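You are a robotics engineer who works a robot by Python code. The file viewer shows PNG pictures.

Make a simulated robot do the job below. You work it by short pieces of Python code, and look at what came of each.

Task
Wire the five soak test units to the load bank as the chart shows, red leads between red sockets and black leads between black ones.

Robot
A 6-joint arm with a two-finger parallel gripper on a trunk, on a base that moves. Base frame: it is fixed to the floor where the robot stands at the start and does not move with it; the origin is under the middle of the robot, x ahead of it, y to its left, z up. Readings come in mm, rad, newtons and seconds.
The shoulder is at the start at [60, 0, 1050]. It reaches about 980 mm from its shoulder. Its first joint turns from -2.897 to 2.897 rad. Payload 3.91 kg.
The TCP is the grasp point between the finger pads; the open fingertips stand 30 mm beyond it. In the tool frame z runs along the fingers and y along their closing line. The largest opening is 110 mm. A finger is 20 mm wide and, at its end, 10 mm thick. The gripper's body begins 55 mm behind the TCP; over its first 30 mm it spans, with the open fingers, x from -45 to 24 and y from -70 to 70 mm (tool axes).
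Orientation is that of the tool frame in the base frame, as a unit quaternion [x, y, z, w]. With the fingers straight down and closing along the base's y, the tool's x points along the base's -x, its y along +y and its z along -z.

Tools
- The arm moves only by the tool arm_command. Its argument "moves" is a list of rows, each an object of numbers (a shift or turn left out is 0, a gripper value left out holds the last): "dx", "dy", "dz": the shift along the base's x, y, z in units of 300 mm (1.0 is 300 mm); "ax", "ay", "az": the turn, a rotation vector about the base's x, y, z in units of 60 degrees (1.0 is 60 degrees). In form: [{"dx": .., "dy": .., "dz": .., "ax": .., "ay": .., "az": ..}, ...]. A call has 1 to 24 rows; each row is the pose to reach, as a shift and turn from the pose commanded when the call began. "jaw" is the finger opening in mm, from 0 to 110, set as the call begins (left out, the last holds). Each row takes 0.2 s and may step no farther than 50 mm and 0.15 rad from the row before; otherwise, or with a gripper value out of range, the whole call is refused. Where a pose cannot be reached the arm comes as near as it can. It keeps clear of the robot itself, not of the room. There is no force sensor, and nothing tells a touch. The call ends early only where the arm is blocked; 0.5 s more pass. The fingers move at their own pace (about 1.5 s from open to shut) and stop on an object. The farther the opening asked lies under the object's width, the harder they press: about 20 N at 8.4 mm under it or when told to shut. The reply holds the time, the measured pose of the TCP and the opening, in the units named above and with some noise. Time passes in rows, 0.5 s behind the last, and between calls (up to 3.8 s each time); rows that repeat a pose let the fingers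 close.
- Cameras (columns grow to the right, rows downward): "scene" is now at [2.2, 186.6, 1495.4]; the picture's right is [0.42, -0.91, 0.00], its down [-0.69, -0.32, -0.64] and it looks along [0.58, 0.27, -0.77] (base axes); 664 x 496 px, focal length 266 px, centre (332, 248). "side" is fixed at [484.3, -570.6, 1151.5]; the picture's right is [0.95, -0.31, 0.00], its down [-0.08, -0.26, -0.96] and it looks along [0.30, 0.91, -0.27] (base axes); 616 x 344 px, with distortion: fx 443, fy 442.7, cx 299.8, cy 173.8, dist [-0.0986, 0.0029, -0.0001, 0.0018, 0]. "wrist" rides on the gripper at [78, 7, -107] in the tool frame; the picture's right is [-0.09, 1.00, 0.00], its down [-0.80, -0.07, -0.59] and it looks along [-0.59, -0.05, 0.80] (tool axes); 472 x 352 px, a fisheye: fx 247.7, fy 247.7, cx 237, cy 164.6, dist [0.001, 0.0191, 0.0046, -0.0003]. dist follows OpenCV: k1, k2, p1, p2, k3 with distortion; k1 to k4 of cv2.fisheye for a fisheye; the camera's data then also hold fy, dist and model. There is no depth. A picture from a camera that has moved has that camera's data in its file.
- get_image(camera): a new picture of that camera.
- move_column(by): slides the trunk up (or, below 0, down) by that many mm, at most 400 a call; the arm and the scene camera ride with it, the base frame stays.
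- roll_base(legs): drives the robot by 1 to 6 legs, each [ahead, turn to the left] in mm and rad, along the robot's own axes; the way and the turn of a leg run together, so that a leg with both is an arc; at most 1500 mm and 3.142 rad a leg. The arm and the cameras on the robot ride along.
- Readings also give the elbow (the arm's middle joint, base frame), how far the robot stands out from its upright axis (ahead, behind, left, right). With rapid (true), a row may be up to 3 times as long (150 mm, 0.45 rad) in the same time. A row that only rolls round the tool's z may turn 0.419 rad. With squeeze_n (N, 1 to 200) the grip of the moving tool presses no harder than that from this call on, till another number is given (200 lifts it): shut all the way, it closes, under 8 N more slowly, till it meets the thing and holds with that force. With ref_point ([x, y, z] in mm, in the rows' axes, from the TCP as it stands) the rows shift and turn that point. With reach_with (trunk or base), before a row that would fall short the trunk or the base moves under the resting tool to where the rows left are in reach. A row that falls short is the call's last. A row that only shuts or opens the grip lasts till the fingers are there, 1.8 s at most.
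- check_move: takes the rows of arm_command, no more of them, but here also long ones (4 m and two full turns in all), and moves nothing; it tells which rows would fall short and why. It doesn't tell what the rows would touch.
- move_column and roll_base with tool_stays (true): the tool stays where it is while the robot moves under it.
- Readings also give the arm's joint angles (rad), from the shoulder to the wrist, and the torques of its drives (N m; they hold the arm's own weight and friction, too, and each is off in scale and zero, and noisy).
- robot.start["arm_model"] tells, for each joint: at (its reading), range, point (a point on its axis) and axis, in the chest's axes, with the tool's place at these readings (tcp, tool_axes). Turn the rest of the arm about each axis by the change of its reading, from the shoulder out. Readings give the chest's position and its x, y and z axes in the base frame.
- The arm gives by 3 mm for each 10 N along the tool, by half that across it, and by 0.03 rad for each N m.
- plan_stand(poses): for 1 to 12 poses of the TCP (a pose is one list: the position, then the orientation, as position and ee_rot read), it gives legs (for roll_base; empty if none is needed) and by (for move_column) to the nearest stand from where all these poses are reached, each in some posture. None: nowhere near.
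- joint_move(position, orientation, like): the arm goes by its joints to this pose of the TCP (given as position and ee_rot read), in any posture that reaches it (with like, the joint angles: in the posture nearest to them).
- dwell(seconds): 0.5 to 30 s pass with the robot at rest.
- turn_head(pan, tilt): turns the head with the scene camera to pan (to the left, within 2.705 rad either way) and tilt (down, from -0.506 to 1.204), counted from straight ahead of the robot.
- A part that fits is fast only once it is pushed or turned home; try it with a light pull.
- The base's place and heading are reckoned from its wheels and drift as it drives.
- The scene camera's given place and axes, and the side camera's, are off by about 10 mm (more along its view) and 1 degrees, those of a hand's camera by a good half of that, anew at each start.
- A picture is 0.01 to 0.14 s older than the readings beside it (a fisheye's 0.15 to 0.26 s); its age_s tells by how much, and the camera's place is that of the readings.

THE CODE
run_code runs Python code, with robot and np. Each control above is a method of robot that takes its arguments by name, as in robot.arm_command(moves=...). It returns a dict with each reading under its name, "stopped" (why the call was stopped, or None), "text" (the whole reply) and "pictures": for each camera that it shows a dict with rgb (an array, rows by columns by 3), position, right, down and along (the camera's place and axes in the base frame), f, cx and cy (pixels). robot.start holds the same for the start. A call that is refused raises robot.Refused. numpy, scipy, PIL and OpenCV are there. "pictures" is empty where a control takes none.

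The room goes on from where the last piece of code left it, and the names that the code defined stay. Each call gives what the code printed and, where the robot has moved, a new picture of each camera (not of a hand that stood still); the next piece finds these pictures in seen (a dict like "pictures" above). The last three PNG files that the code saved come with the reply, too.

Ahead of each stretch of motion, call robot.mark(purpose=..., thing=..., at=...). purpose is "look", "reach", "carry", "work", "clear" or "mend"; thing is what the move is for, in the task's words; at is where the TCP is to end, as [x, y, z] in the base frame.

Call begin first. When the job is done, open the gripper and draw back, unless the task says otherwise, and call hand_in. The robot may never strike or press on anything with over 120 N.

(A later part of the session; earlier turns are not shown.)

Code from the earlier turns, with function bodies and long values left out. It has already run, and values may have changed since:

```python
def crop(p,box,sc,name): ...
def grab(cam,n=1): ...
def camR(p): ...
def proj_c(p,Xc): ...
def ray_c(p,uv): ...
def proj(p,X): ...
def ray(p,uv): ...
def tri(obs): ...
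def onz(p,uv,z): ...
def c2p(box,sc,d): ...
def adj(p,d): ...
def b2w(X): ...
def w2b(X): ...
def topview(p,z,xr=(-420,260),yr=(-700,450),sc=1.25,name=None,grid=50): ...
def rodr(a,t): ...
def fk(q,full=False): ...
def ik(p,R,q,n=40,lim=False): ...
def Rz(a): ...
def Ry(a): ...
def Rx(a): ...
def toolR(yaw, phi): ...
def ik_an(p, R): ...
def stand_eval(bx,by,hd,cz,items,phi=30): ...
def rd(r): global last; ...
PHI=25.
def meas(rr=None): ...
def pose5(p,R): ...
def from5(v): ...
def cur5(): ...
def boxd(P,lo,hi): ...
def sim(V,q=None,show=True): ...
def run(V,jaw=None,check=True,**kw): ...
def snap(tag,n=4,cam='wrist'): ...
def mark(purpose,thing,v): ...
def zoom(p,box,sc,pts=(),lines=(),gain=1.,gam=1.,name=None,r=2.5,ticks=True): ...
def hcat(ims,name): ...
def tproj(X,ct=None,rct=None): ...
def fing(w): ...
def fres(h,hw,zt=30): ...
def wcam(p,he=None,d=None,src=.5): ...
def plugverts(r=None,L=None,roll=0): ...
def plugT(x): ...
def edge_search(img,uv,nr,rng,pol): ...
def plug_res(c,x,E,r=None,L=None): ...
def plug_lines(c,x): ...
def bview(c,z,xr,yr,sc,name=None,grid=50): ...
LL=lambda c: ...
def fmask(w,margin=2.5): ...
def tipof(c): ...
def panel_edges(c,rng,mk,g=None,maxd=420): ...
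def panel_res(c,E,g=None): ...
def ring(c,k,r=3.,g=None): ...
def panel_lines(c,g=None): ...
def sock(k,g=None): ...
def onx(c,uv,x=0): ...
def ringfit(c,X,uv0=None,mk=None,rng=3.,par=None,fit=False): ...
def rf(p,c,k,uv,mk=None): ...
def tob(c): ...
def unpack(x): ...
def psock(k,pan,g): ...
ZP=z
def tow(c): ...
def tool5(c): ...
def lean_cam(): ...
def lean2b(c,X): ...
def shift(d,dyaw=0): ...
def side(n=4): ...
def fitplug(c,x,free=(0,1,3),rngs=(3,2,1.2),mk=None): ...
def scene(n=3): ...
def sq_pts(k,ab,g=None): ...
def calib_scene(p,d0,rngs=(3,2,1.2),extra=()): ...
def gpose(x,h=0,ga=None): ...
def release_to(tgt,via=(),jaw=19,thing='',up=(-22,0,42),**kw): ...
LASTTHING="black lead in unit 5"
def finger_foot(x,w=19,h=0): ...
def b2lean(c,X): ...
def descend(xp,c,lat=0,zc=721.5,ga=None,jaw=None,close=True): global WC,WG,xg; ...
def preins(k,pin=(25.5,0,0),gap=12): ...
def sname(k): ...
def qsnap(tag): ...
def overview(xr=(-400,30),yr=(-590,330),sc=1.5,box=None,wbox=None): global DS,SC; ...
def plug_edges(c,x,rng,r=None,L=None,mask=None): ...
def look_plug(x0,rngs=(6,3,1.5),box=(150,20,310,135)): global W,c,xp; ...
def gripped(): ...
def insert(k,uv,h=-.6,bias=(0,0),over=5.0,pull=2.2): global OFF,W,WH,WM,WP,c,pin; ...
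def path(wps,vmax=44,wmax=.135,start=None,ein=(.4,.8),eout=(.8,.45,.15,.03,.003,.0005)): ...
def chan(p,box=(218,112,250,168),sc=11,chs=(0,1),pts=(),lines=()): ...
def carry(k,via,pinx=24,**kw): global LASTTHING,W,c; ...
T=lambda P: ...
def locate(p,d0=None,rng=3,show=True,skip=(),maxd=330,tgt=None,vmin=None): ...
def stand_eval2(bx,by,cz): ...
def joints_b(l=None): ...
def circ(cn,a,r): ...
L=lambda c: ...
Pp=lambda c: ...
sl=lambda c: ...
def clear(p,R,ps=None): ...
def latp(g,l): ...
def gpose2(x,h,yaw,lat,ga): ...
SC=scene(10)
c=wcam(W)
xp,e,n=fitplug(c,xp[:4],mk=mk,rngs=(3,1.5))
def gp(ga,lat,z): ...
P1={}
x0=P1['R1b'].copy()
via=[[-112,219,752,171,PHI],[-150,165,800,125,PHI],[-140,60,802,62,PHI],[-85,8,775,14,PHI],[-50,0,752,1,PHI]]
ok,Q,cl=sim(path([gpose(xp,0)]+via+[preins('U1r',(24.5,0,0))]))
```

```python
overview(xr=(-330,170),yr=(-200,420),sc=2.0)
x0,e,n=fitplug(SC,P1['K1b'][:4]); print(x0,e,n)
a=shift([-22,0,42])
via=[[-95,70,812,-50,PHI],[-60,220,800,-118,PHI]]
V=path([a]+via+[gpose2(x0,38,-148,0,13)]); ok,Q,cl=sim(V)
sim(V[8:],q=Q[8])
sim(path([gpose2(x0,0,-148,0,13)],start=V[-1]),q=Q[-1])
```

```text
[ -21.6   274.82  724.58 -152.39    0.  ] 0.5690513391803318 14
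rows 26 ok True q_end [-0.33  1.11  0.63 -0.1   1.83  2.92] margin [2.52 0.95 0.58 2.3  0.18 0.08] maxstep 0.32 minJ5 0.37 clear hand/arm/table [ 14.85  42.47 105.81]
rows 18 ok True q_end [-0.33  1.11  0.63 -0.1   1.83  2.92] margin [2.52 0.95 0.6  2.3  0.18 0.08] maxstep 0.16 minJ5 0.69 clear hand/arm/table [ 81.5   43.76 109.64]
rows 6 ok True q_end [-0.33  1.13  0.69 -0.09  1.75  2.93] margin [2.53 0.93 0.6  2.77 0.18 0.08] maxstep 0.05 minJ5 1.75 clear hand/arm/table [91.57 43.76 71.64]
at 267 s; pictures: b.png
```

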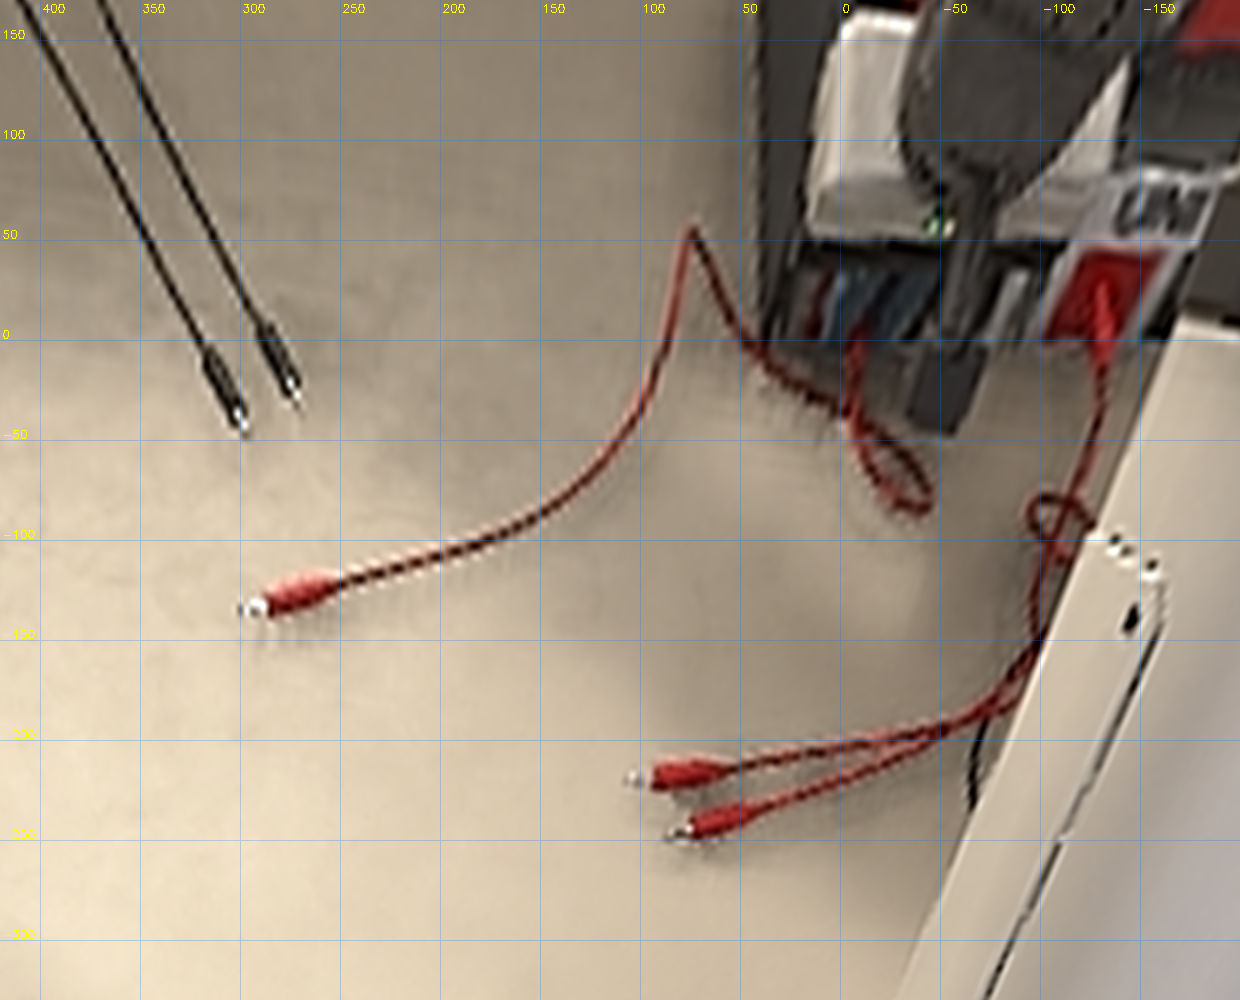

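```python
x0=np.array([-23,274,ZP,-153,0])
release_to(gpose2(x0,38,-149,0,13),via=via,thing='black lead for unit 1')
look_plug(x0)
```

```text
t 268.2 cmd [-16.52  -0.82 743.1   -0.13  25.  ] meas-cmd [-1.57 -0.47 -0.64  0.19 -0.19] jaw 18.1 tq [0.84, -19.85, -0.41, -7.45, -0.04, -0.56, -0.03]
rows 26 ok True q_end [-0.33  1.1   0.65 -0.09  1.82  2.93] margin [2.52 0.96 0.58 2.3  0.19 0.07] maxstep 0.33 minJ5 0.38 clear hand/arm/table [ 14.9   42.52 105.91]
t 274.0 cmd [ -11.32  279.72  762.58 -149.     25.  ] meas-cmd [-1.09  0.   -1.73  0.3   0.17] jaw 18.1 tq [0.66, -28.38, -0.74, -7.83, -0.13, 0.26, -0.1]
cam in tool (meas) [  75.26    9.09 -105.87] (cmd) [  75.61    7.86 -103.7 ] rot [ 0.2   0.08 -0.12] [ 0.36 -0.2   0.  ]
plug [ -27.    269.63  724.58 -154.29    0.  ] rms 0.25 60 tip [ -13.41  278.02  761.47 -148.77   25.27] pitch-free [ -26.88  269.69  724.58 -154.3    -1.03]
at 274 s; pictures: scene, wrist, side, a.png
```

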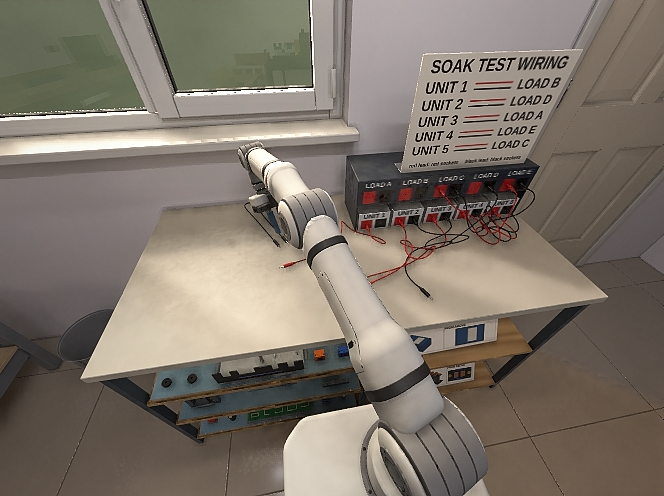

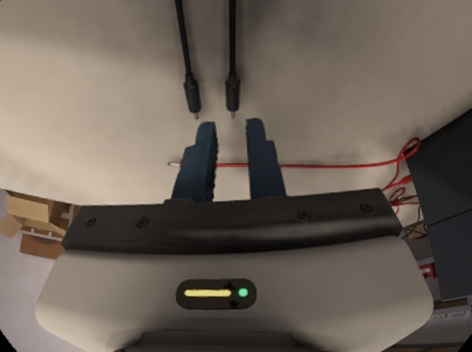

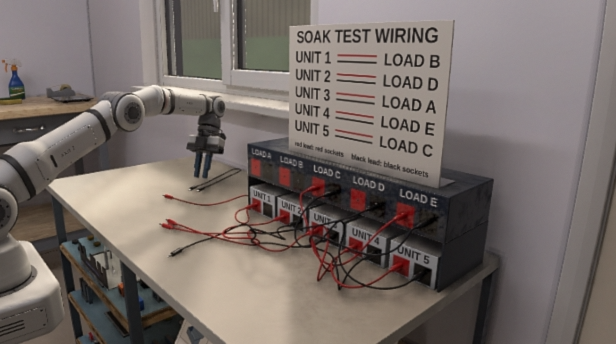

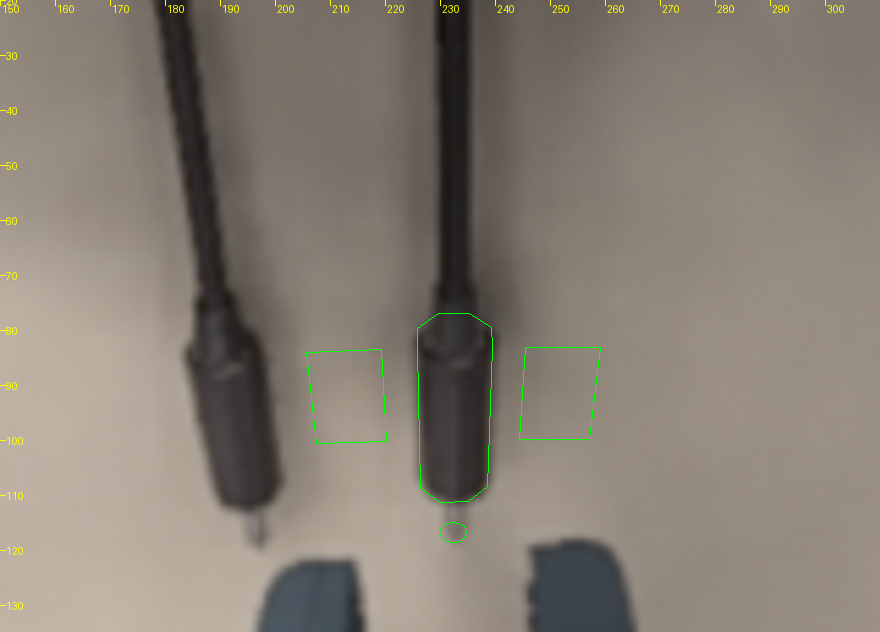

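```python
def pseudo(x,yaw):
    a=np.radians(x[3]); b=np.radians(yaw); y=np.array(x,float); y[:2]+=16*(np.array([np.cos(b),np.sin(b)])-[np.cos(a),np.sin(a)]); y[3]=yaw; return y
OFF=np.array([-.8,.6,-.2]); DPRI=np.array([-.6,1.2,.8,0,0,0])
via=[[-22,270,754,-148,PHI],[-90,195,812,-108,PHI],[-135,65,825,-52,PHI],[-95,-36,795,-11,PHI],[-52,-50,756,-1,PHI]]
xq=pseudo(xp,-150.3)
ok,Q,cl=sim(path([gpose(xq,0)]+via+[preins('U1k',(24.5,0,0))])); assert ok and cl[0]>15
cg=descend(xq,c,lat=.3,zc=723.6,ga=13.3)
if gripped(): carry('U1k',via,pinx=24.5)
```

```text
rows 27 ok True q_end [ 0.27  0.49  1.86  0.3   0.39 -0.53] margin [2.52 0.95 0.48 2.3  0.18 0.05] maxstep 0.35 minJ5 0.38 clear hand/arm/table [26.64 44.29 83.66]
rows 8 ok True q_end [-0.32  1.12  0.72 -0.08  1.73  2.96] margin [2.53 0.94 0.61 2.77 0.18 0.04] maxstep 0.03 minJ5 1.73 clear hand/arm/table [87.14 44.29 70.65]
t 275.7 cmd [ -12.69  276.67  723.6  -150.3    25.  ] meas-cmd [-1.12  0.18  0.18  0.15  0.32] jaw 18.1 tq [0.47, -25.75, -0.57, -7.72, 0.03, -0.26, -0.06]
cam in tool (meas) [  76.96    7.19 -104.87] (cmd) [  76.83    5.95 -104.25] rot [ 0.07 -0.18  0.08] [ 0.37 -0.39  0.04]
tip [ -14.62  276.02  723.46 -150.05   25.35] plug [ -25.33  270.75  724.58 -153.91    0.  ] rms 0.68 64 in hand [11.92 -0.78  1.06] dyaw -3.9
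t 276.5 cmd [ -12.69  276.67  723.6  -150.3    25.  ] meas-cmd [-0.99  0.35  0.18 -0.4   0.31] jaw 9.7 tq [0.95, -25.6, -0.56, -7.23, -0.04, -0.07, -0.09]
cam in tool (meas) [  76.45    7.77 -105.74] (cmd) [  76.43    7.89 -105.17] rot [ 0.05 -0.21 -0.04] [ 0.38  0.13 -0.23]
rows 26 ok True q_end [ 0.27  0.49  1.86  0.3   0.39 -0.53] margin [2.52 0.94 0.48 2.3  0.26 0.04] maxstep 0.36 minJ5 0.38 clear hand/arm/table [26.64 49.69 87.25]
t 282.3 cmd [-35.7  -51.26 745.     0.    25.  ] meas-cmd [-1.01 -1.08 -0.46 -0.2   0.11] jaw 9.7 tq [0.24, -19.56, -0.62, -7.33, 0.06, -0.56, -0.09]
cam in tool (meas) [  77.72    6.44 -105.22] (cmd) [  79.08    5.59 -105.08] rot [ 0.1  -0.01  0.03] [ 0.21  0.09 -0.19]
d [-0.58  1.82 -0.04  0.12 -0.11  0.13] tip [-36.53 -50.72 744.21  -0.06  25.27] {} edges 198 0.15
at 282 s; pictures: scene, wrist, side, a.png
```

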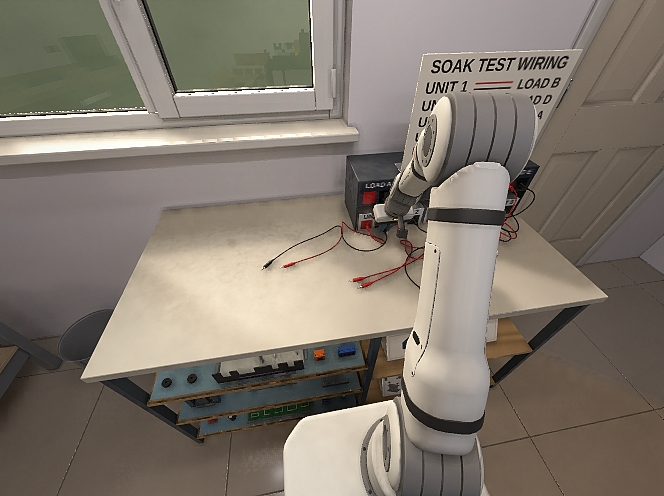

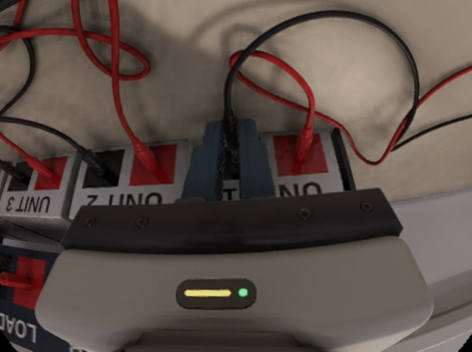

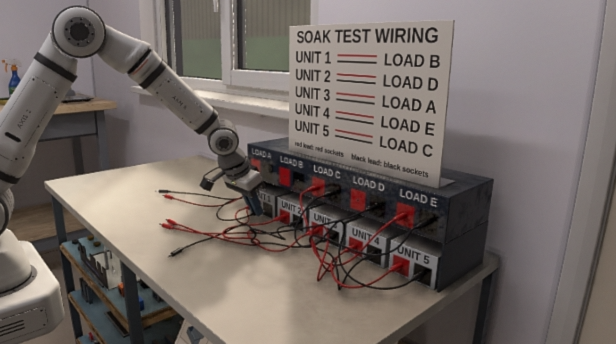

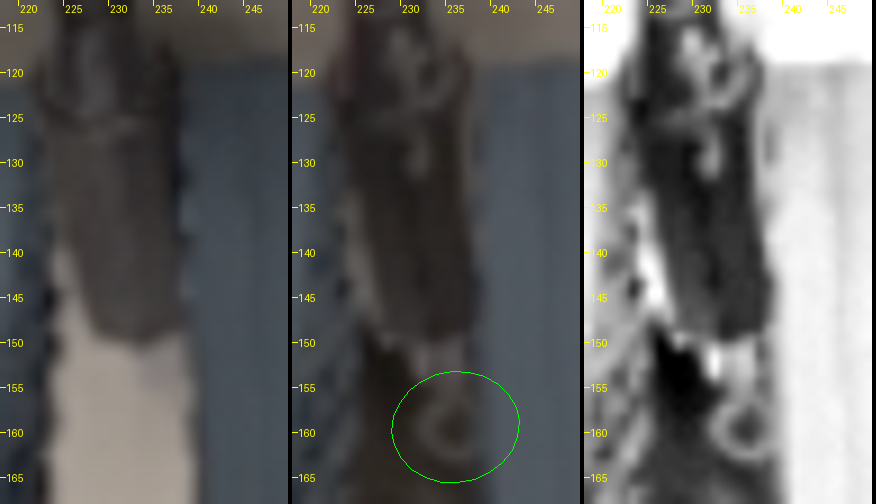

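```python
print(insert('U1k',(234.5,152.8),-.3,over=5.5,pull=2.4))
```

```text
d [-0.62  1.71 -0.03  0.13 -0.12  0.16] tip [-36.57 -50.82 744.23  -0.03  25.28] {'U1k': [-0.1, 0.0]} edges 198 0.16
pin [25.29 -0.26 -0.3 ] to go [11.28  0.42 -0.76] OFF [-0.87  0.45 -0.77]
rows 7 ok True q_end [ 0.27  0.52  1.8   0.28  0.4  -0.5 ] margin [2.59 1.54 0.71 2.55 1.6  2.47] maxstep 0.02 minJ5 0.38 clear hand/arm/table [10.84 38.43 91.19]
t 283.8 cmd [-19.92 -50.84 744.14   0.03  25.  ] meas-cmd [-2.64 -0.63 -1.23 -0.23  0.  ] jaw 9.7 tq [0.33, -20.3, -0.92, -8.27, 0.1, -1.14, 0.0]
half: pin-hole [2.98 0.11 0.77] dtq5 -0.58
rows 6 ok True q_end [ 0.26  0.55  1.76  0.26  0.42 -0.47] margin [2.59 1.51 0.76 2.58 1.59 2.5 ] maxstep 0.01 minJ5 0.40 clear hand/arm/table [ 0.   26.53 90.99]
t 285.1 cmd [ -8.02 -50.84 743.94   0.03  25.  ] meas-cmd [-7.51  0.48  0.06 -0.28 -0.97] jaw 9.7 tq [-1.29, -21.33, -0.49, -13.65, 0.64, -3.83, -0.04]
home: pin-hole [9.47 0.18 0.74] dtq5 -3.27
rows 5 ok True q_end [ 0.26  0.53  1.79  0.27  0.41 -0.49] margin [2.6  1.51 0.78 2.59 1.57 2.51] maxstep 0.02 minJ5 0.41 clear hand/arm/table [ 1.64 29.22 91.35]
t 286.2 cmd [-17.34 -50.84 745.16   0.03  25.  ] meas-cmd [ 1.93  0.42 -1.26 -0.27  0.42] jaw 9.7 tq [1.08, -20.56, -0.46, -6.45, -0.03, -0.09, -0.06]
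pull: pin-hole [9.48 0.16 1.18] dtq5 0.47
True
at 286 s; pictures: scene, wrist, side, a.png
```

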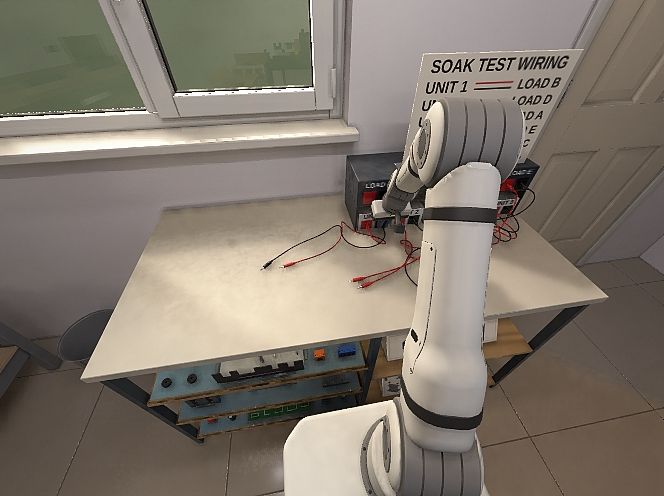

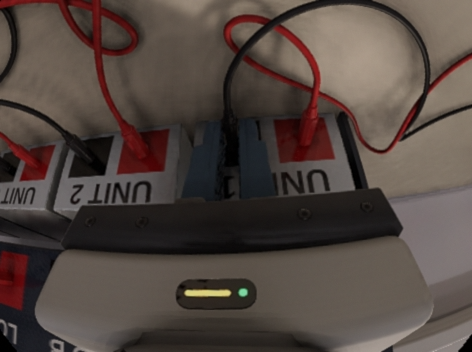

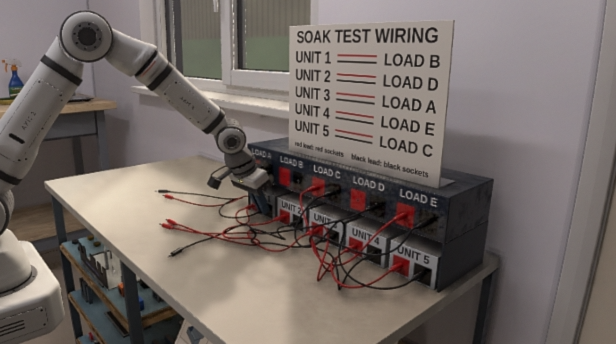

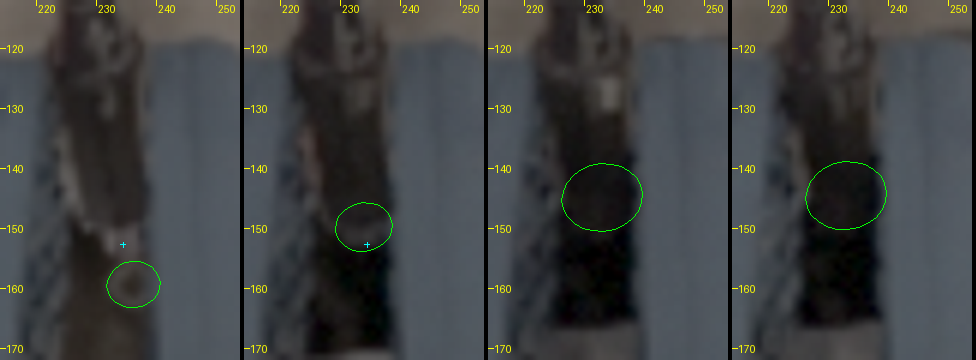

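```python
overview(xr=(-330,120),yr=(-200,420),sc=2.2,box=(150,170,340,270))
for nm,x in dict(R3a=(-244,74,106),R2b=(-219,93,97),R1a=(-133,285,105),K1a=(-125,345,120)).items():
    P1[nm],e,n=fitplug(SC,[x[0],x[1],ZP,x[2]],rngs=(6,3,1.2)); print(nm,P1[nm],e,n)
```

```text
R3a [-244.67   73.09  724.58  107.52    0.  ] 0.19665298174857826 20
R2b [-219.45   92.96  724.58   95.67    0.  ] 0.15351483691841916 19
R1a [-133.24  286.61  724.58  100.76    0.  ] 0.5239282225926137 19
K1a [-126.11  344.91  724.58  130.18    0.  ] 0.5253079953769191 19
at 286 s; pictures: b.png, c.png
```

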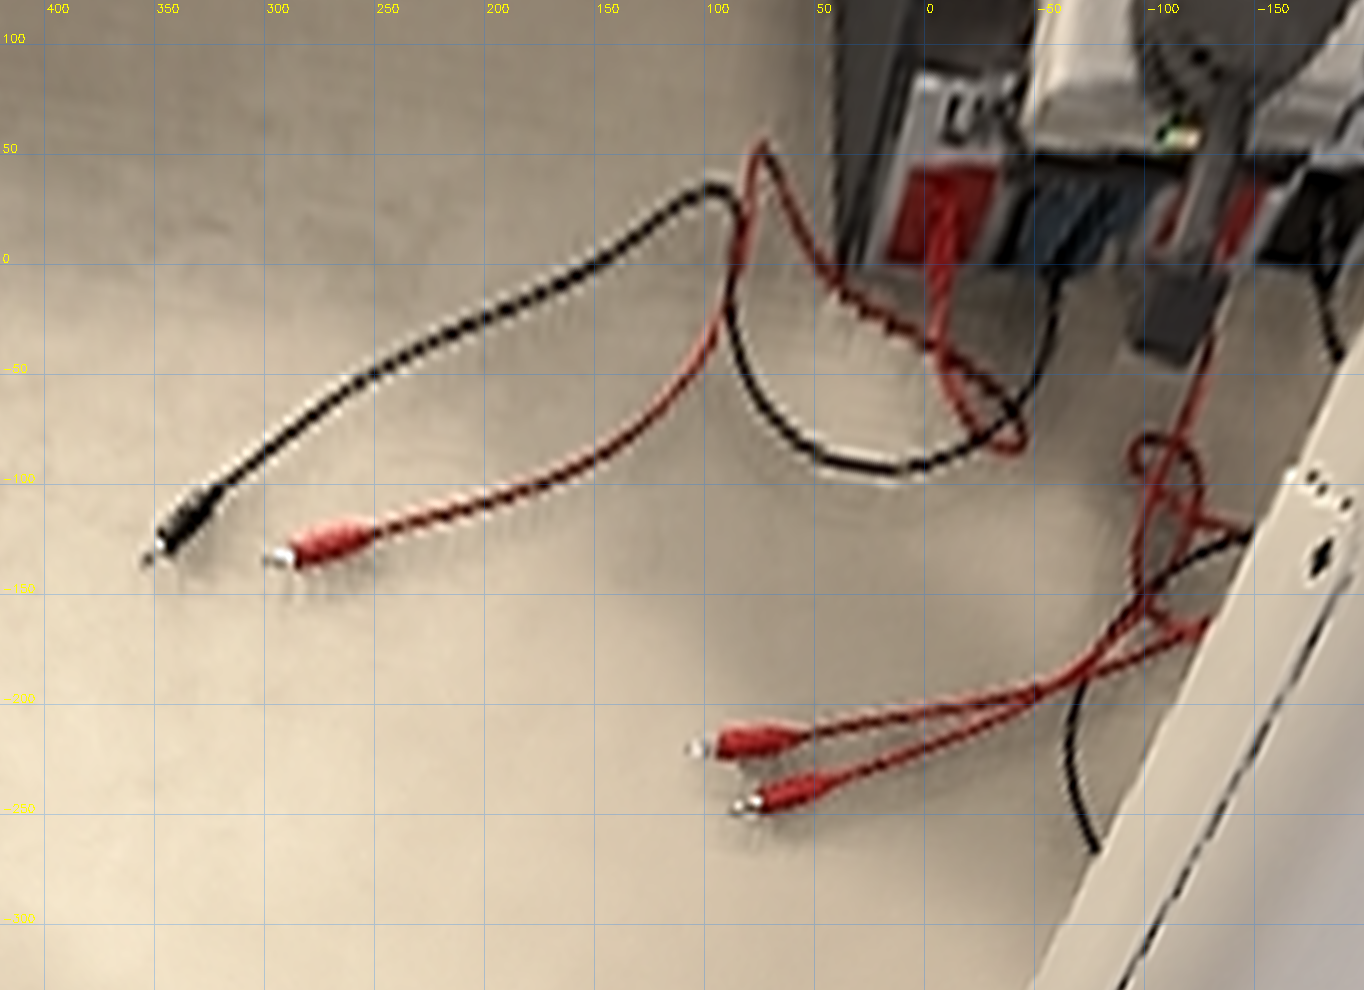

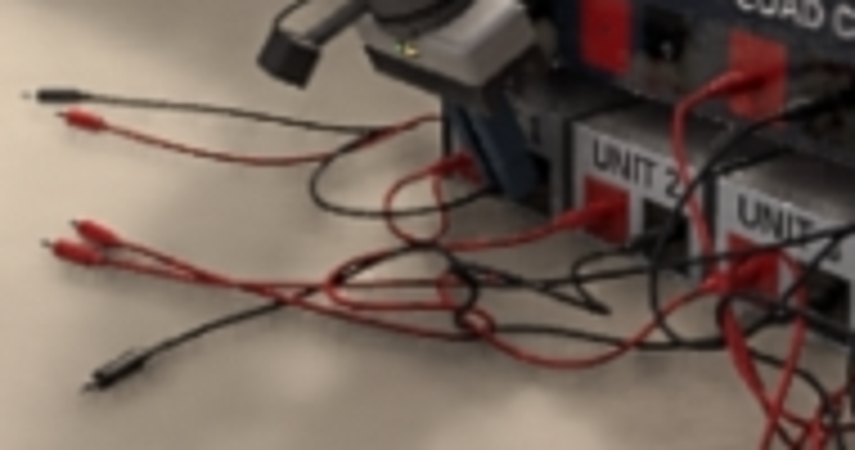

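```python
x0=P1['R3a'].copy()
v0=cur5(); a=v0.copy(); a[:3]+=(-22,0,42)
mid=[-195,-28,797,72,PHI]
V=path([a,[-110,-45,808,28,PHI],mid],eout=(.8,.5,.2,.03,.003))
ok,Q,cl=sim(V); assert ok
ok2,_,_=sim(path([gpose(x0,38),gpose(x0,0)],start=np.array(mid,float)),q=Q[-1]); assert ok2
mark('clear',LASTTHING,a); run([v0],jaw=17,check=False)
mark('reach','red lead of unit 3',gpose(x0)); run(V)
W=snap('cross',8)
zoom(W,(120,0,400,150),5,gam=.8,name='a.png',ticks=False)
zoom(W,(180,10,300,120),9,gam=.7,name='b.png',ticks=False)
```

```text
rows 15 ok True q_end [ 0.48  0.29  2.    0.52  0.99 -2.06] margin [2.38 1.53 0.56 2.28 1.02 0.95] maxstep 0.25 minJ5 0.40 clear hand/arm/table [ 15.01  42.6  108.1 ]
rows 11 ok True q_end [ 0.28  0.38  2.12  0.45  0.94 -2.48] margin [2.38 1.68 0.44 2.34 0.94 0.52] maxstep 0.08 minJ5 0.94 clear hand/arm/table [150.43 165.57  71.64]
t 287.0 cmd [-17.34 -50.84 745.16   0.03  25.  ] meas-cmd [-0.97  0.28 -2.7   0.33 -0.24] jaw 17.5 tq [0.81, -20.1, -0.55, -7.77, 0.01, -0.47, 0.03]
rows 15 ok True q_end [ 0.48  0.29  2.    0.52  0.99 -2.06] margin [2.38 1.53 0.56 2.28 1.02 0.95] maxstep 0.25 minJ5 0.41 clear hand/arm/table [ 15.01  42.6  108.1 ]
t 290.1 cmd [-195.  -28.  797.   72.   25.] meas-cmd [ 0.47 -0.71 -0.88 -0.16  0.03] jaw 17.5 tq [0.63, -15.39, -0.77, -7.42, 0.3, -0.01, 0.02]
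cam in tool (meas) [  79.06    7.95 -105.26] (cmd) [  79.97    7.96 -104.61] rot [-0.05  0.05 -0.1 ] [0.   0.29 0.01]
at 290 s; pictures: scene, wrist, side, a.png, b.png
```

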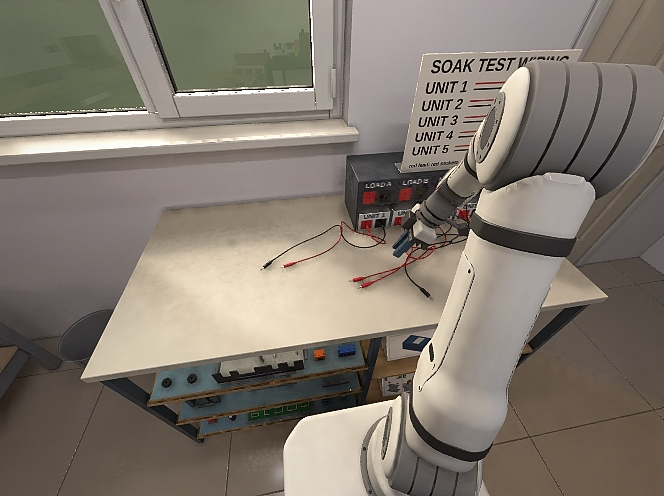

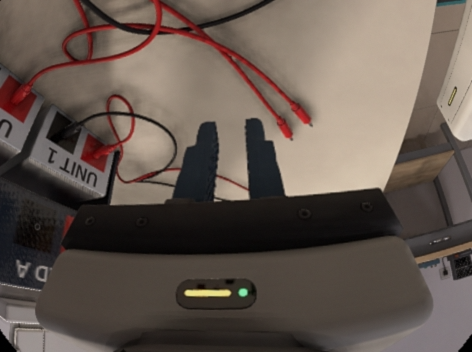

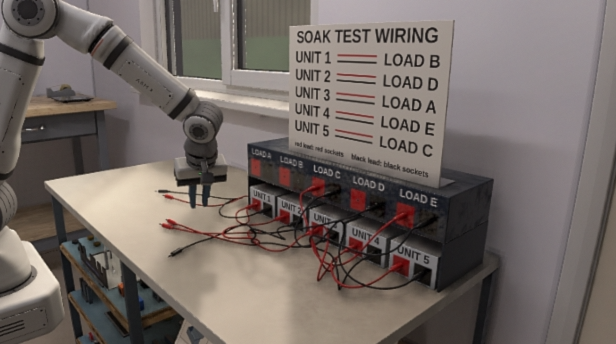

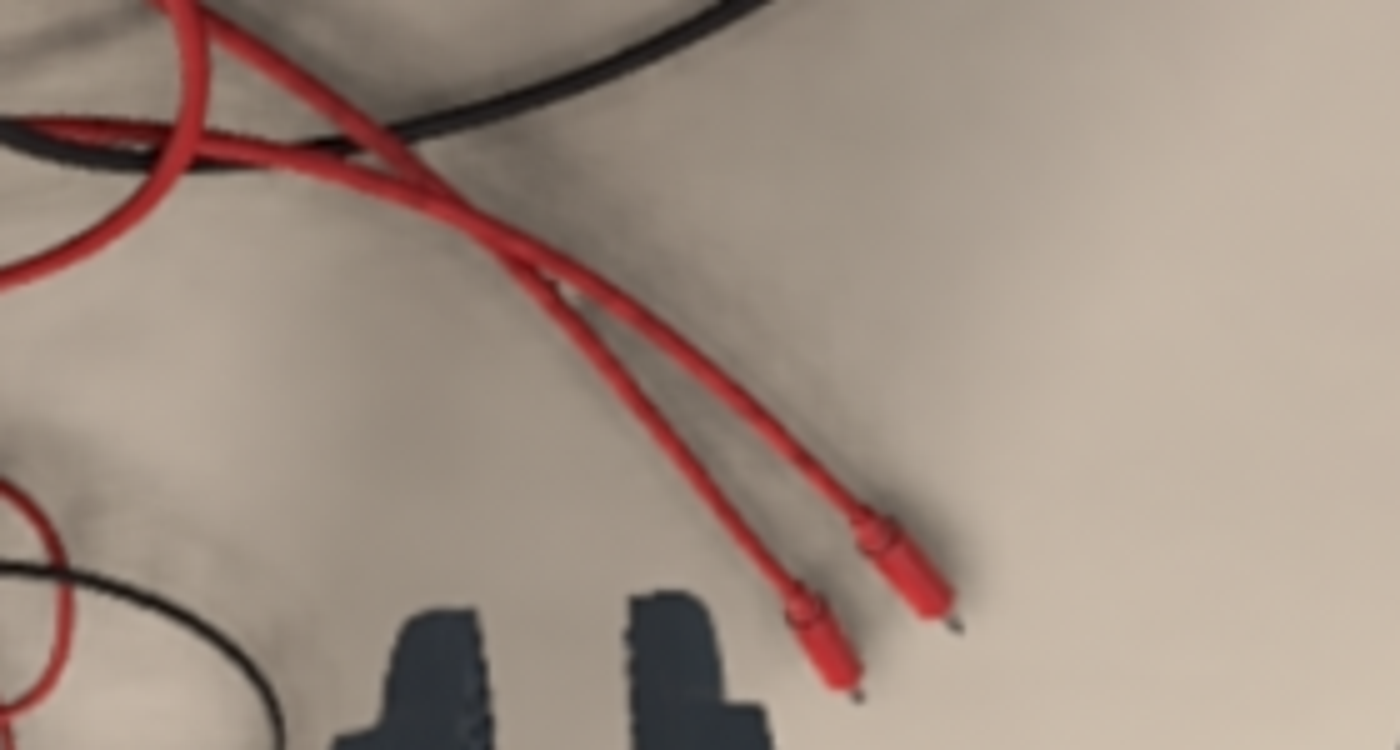

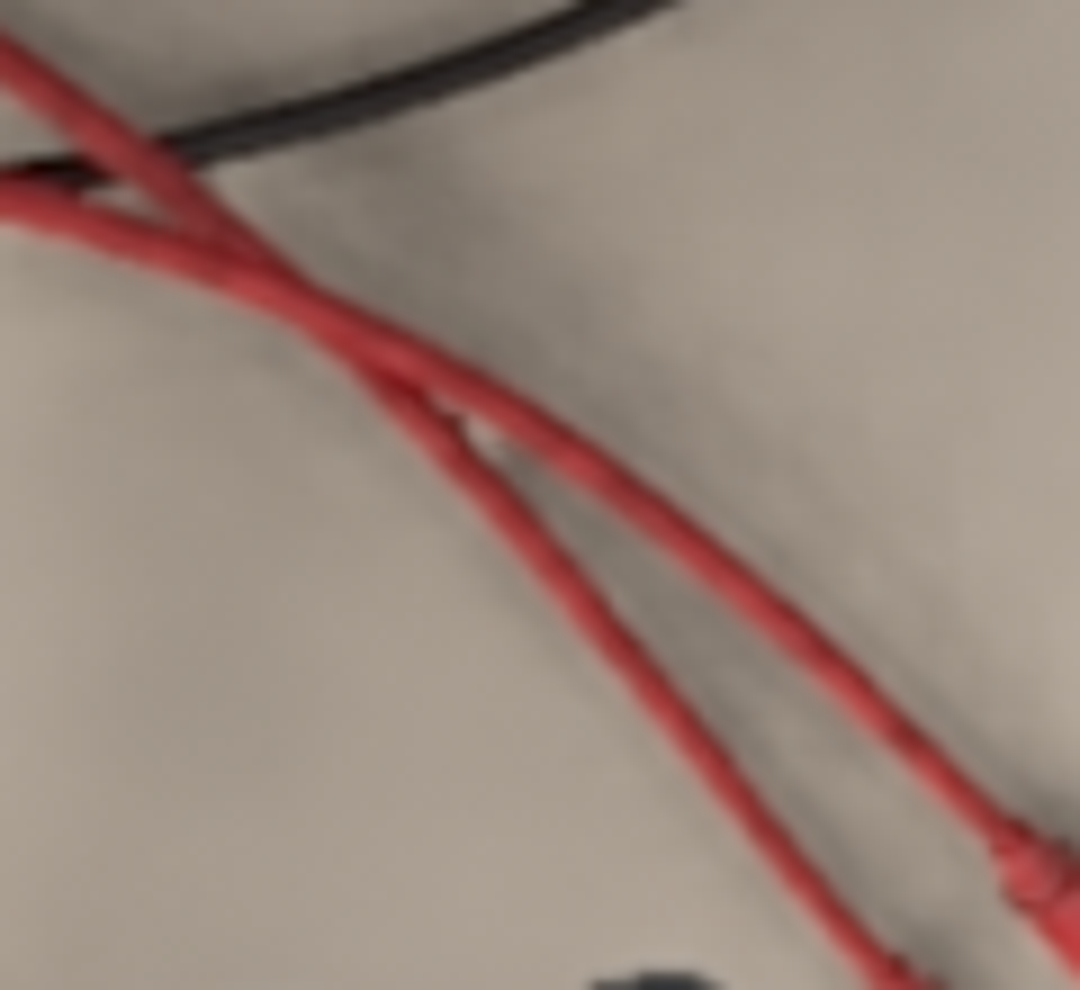

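```python
run(path([gpose(x0,38)]))
look_plug(x0)
xb,e,n=fitplug(c,P1['R2b'][:4],mk=fmask(last['gripper_width']),rngs=(5,3,1.5)); print(xb,e,n)
a=np.radians(xp[3]); ex=np.array([np.cos(a),np.sin(a)]); ey=np.array([-np.sin(a),np.cos(a)]); b=np.radians(xb[3])
for s in (0,27,35,45):
    q=xb[:2]-s*np.array([np.cos(b),np.sin(b)])-xp[:2]; print(s,q@ex,q@ey)
```

```text
rows 10 ok True q_end [ 0.28  0.31  2.09  0.42  1.03 -2.43] margin [2.38 1.75 0.47 2.34 0.98 0.57] maxstep 0.08 minJ5 0.98 clear hand/arm/table [150.44 170.01 109.64]
t 292.2 cmd [-240.91   61.17  762.58  107.52   25.  ] meas-cmd [-0.71 -0.24 -0.7  -0.32 -0.13] jaw 17.5 tq [0.72, -14.69, -0.98, -6.42, 0.31, 0.13, -0.01]
cam in tool (meas) [  78.18    6.01 -105.36] (cmd) [  78.16    7.46 -104.89] rot [ 0.06 -0.11  0.04] [-0.06  0.18 -0.12]
plug [-244.16   75.64  724.58  106.21    0.  ] rms 0.36 60 tip [-241.41   61.46  761.5   107.25   24.91] pitch-free [-244.09   75.42  724.58  106.1    -1.23]
[-219.07   94.21  724.58   95.71    0.  ] 0.19757006488504517 52
0 10.829157653785806 -29.27350252843863
27 -15.719071567582109 -24.355014426419206
35 -23.585213559098523 -22.89768461841342
45 -33.41789104849405 -21.076022358406238
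at 292 s; pictures: scene, wrist, side, a.png
```

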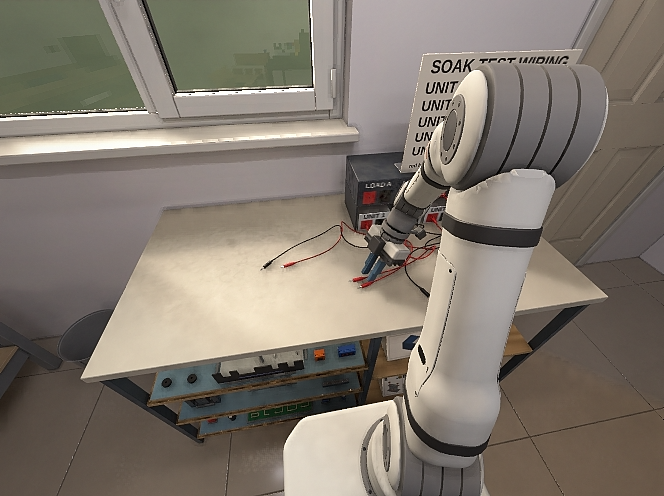

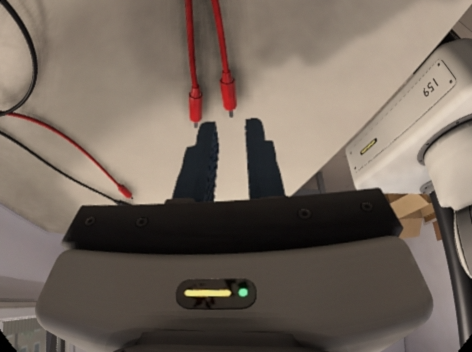

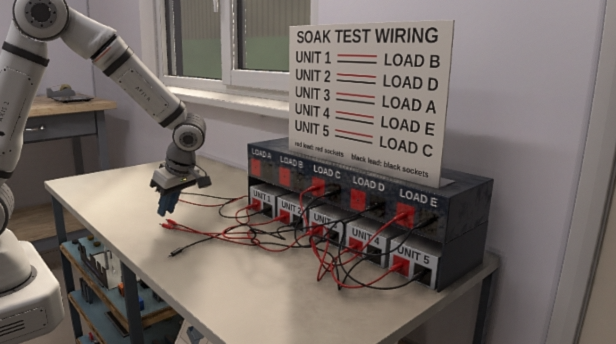

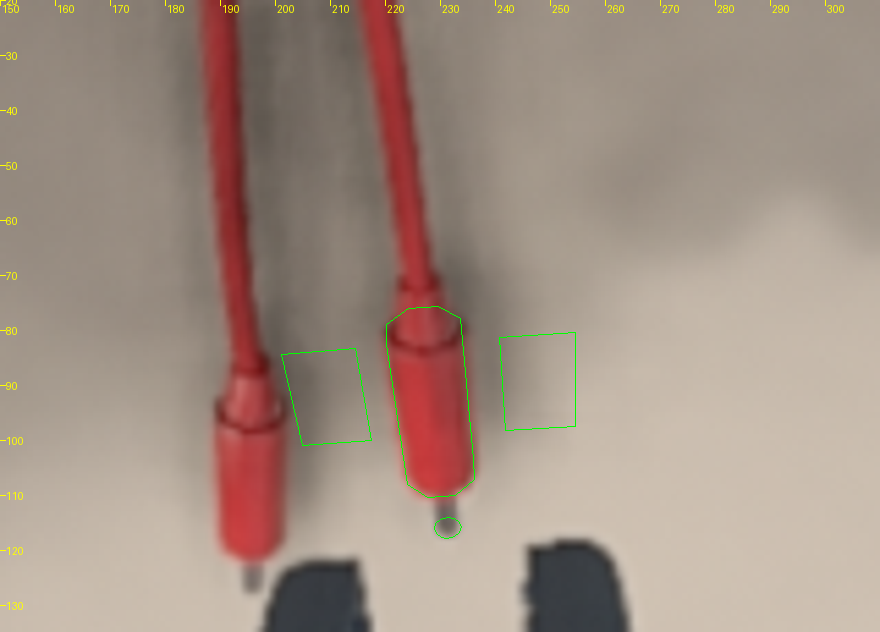

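```python
OFF=np.array([-.8,.8,-.4]); DPRI=np.array([-.5,1.5,.6,0,0,0])
via=[[-238,60,754,104,PHI],[-195,48,818,70,PHI],[-120,18,858,25,PHI],[-58,1,856,2,PHI]]
ok,Q,cl=sim(path([gpose(xp,0)]+via+[preins('Ar',(24.5,0,0))])); assert ok and cl[0]>10
cg=descend(xp,c,lat=1.6,zc=723.6,ga=13.3)
if gripped(): carry('Ar',via,pinx=24.5)
```

```text
rows 21 ok True q_end [ 0.18  0.33  1.78  0.13  0.61 -0.26] margin [2.54 1.62 0.44 2.3  0.98 0.56] maxstep 0.22 minJ5 0.60 clear hand/arm/table [26.93 82.33 84.01]
rows 8 ok True q_end [ 0.28  0.38  2.13  0.46  0.93 -2.47] margin [2.58 1.68 0.44 2.4  0.98 0.53] maxstep 0.03 minJ5 0.93 clear hand/arm/table [166.45 168.18  70.65]
t 293.9 cmd [-241.48   62.13  723.6   106.21   25.  ] meas-cmd [ 0.31 -0.32  0.91 -0.06 -0.02] jaw 17.3 tq [1.08, -13.57, -0.97, -4.8, -0.16, -0.16, -0.02]
cam in tool (meas) [  79.34    8.69 -104.91] (cmd) [  79.25    8.57 -105.93] rot [ 0.02  0.06 -0.01] [-0.01  0.11 -0.07]
tip [-241.89   61.57  723.62  106.12   24.98] plug [-244.42   73.11  724.58  106.31    0.  ] rms 0.55 64 in hand [11.79 -0.78  0.97] dyaw 0.2
t 294.7 cmd [-241.48   62.13  723.6   106.21   25.  ] meas-cmd [ 0.63 -0.58  0.91 -0.06 -0.02] jaw 9.6 tq [1.05, -13.83, -0.73, -4.63, -0.06, -0.01, -0.07]
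cam in tool (meas) [  79.33    8.76 -104.79] (cmd) [  79.54    8.41 -105.95] rot [0.04 0.07 0.02] [ 0.01  0.11 -0.04]
rows 20 ok True q_end [ 0.18  0.33  1.77  0.13  0.61 -0.26] margin [2.54 1.62 0.44 2.3  0.99 0.54] maxstep 0.22 minJ5 0.60 clear hand/arm/table [26.93 82.33 87.89]
t 298.8 cmd [-35.99  -1.07 851.68   0.    25.  ] meas-cmd [-0.59 -0.54 -0.7   0.11  0.32] jaw 9.6 tq [1.22, -16.91, -0.45, -7.94, 0.16, -0.6, -0.11]
cam in tool (meas) [  79.68    6.4  -106.63] (cmd) [  81.29    5.75 -105.8 ] rot [ 0.02  0.05 -0.02] [ 0.34 -0.02  0.1 ]
d [-0.85  0.87  1.74  0.32 -0.17  0.27] tip [-37.91  -0.91 852.59   0.35  25.5 ] {'Br': [0.4, -0.1], 'Bk': [-0.0, 0.0]} edges 154 0.18
at 299 s; pictures: scene, wrist, side, a.png
```

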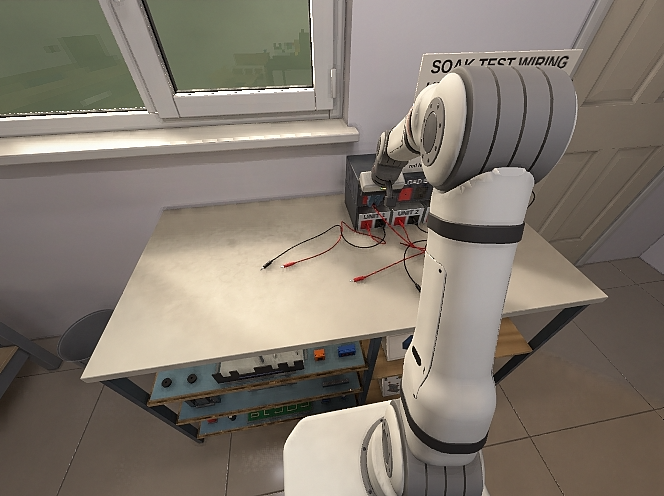

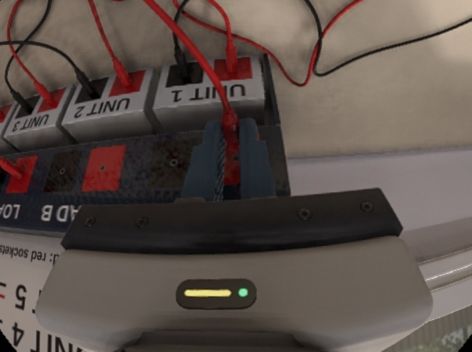

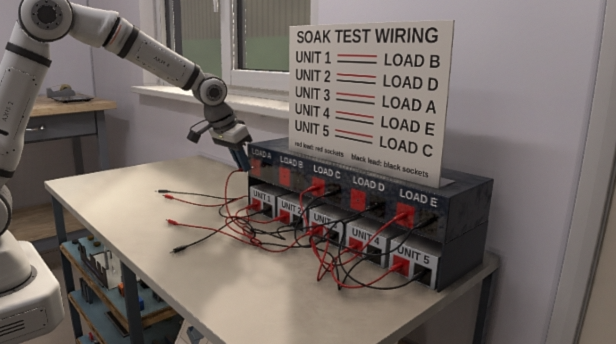

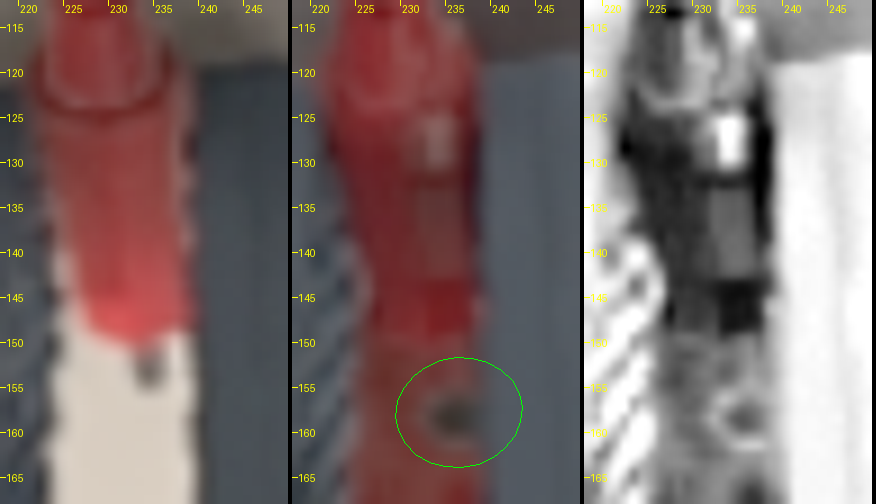

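```python
print(insert('Ar',(234.6,152.6),-.3,over=5.5,pull=2.4))
```

```text
d [-0.85  0.87  1.74  0.32 -0.17  0.27] tip [-37.91  -0.91 852.59   0.35  25.5 ] {'Br': [0.4, -0.1], 'Bk': [-0.0, 0.0]} edges 154 0.18
pin [25.02 -0.16 -0.3 ] to go [12.59  0.64 -2.72] OFF [-1.92  0.16  0.91]
rows 7 ok True q_end [ 0.17  0.37  1.72  0.11  0.62 -0.24] margin [2.68 1.69 0.78 2.73 1.39 2.73] maxstep 0.02 minJ5 0.59 clear hand/arm/table [  9.68  67.47 195.91]
t 300.3 cmd [-18.9   -0.43 848.85  -0.35  25.  ] meas-cmd [-1.71 -0.46 -0.31 -0.02 -0.28] jaw 9.7 tq [-0.38, -17.73, -1.16, -9.16, 0.42, -1.39, -0.13]
half: pin-hole [ 3.21 -0.29  0.09] dtq5 -0.79
rows 6 ok True q_end [ 0.16  0.4   1.68  0.11  0.63 -0.23] margin [2.69 1.66 0.84 2.75 1.37 2.77] maxstep 0.02 minJ5 0.62 clear hand/arm/table [  0.    58.86 195.71]
t 301.6 cmd [ -7.    -0.43 848.65  -0.35  25.  ] meas-cmd [-7.49 -0.62  0.13 -0.21 -1.05] jaw 9.7 tq [-0.55, -17.19, -1.07, -12.6, 0.57, -3.64, -0.06]
home: pin-hole [10.12 -0.33  0.51] dtq5 -3.04
rows 5 ok True q_end [ 0.17  0.38  1.71  0.11  0.63 -0.23] margin [2.69 1.66 0.86 2.75 1.36 2.77] maxstep 0.02 minJ5 0.63 clear hand/arm/table [  0.28  60.85 196.08]
t 302.7 cmd [-15.66  -0.43 849.93  -0.35  25.  ] meas-cmd [ 1.28 -0.41 -1.93  0.09  0.39] jaw 9.7 tq [0.3, -17.65, -0.52, -6.01, 0.05, 0.26, -0.05]
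pull: pin-hole [ 9.91 -0.21  0.92] dtq5 0.86
True
at 303 s; pictures: scene, wrist, side, a.png
```

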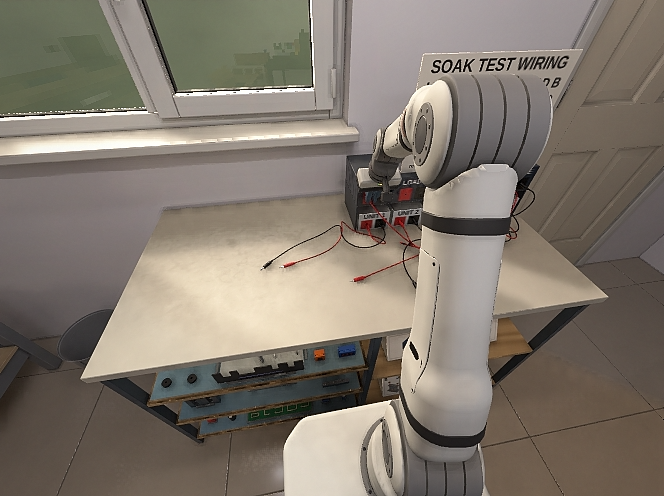

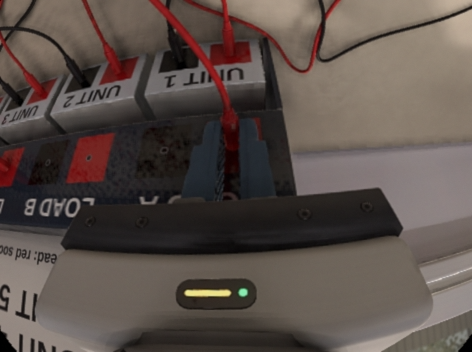

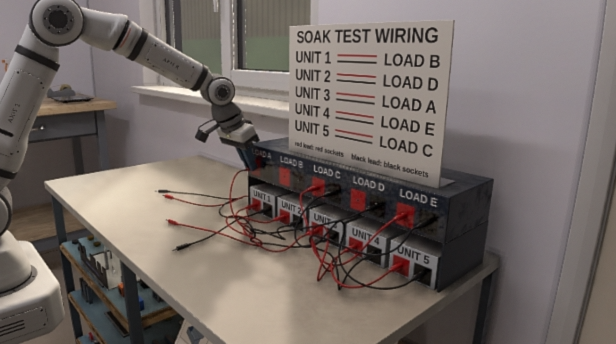

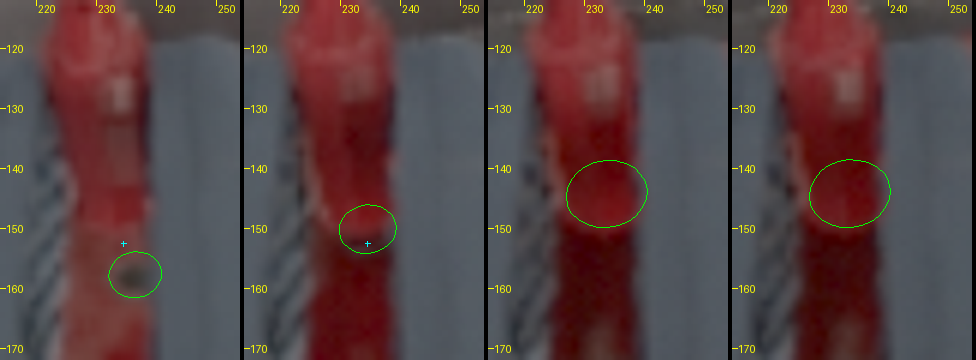

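```python
overview(xr=(-350,60),yr=(-250,420),sc=2.1,box=(150,160,340,270))
x0,e,n=fitplug(SC,[-219,94,ZP,96],rngs=(6,3,1.2)); print(x0,e,n)
```

```text
[-219.59   89.9   724.58  100.92    0.  ] 0.17244934589609304 19
at 303 s; pictures: b.png, c.png
```

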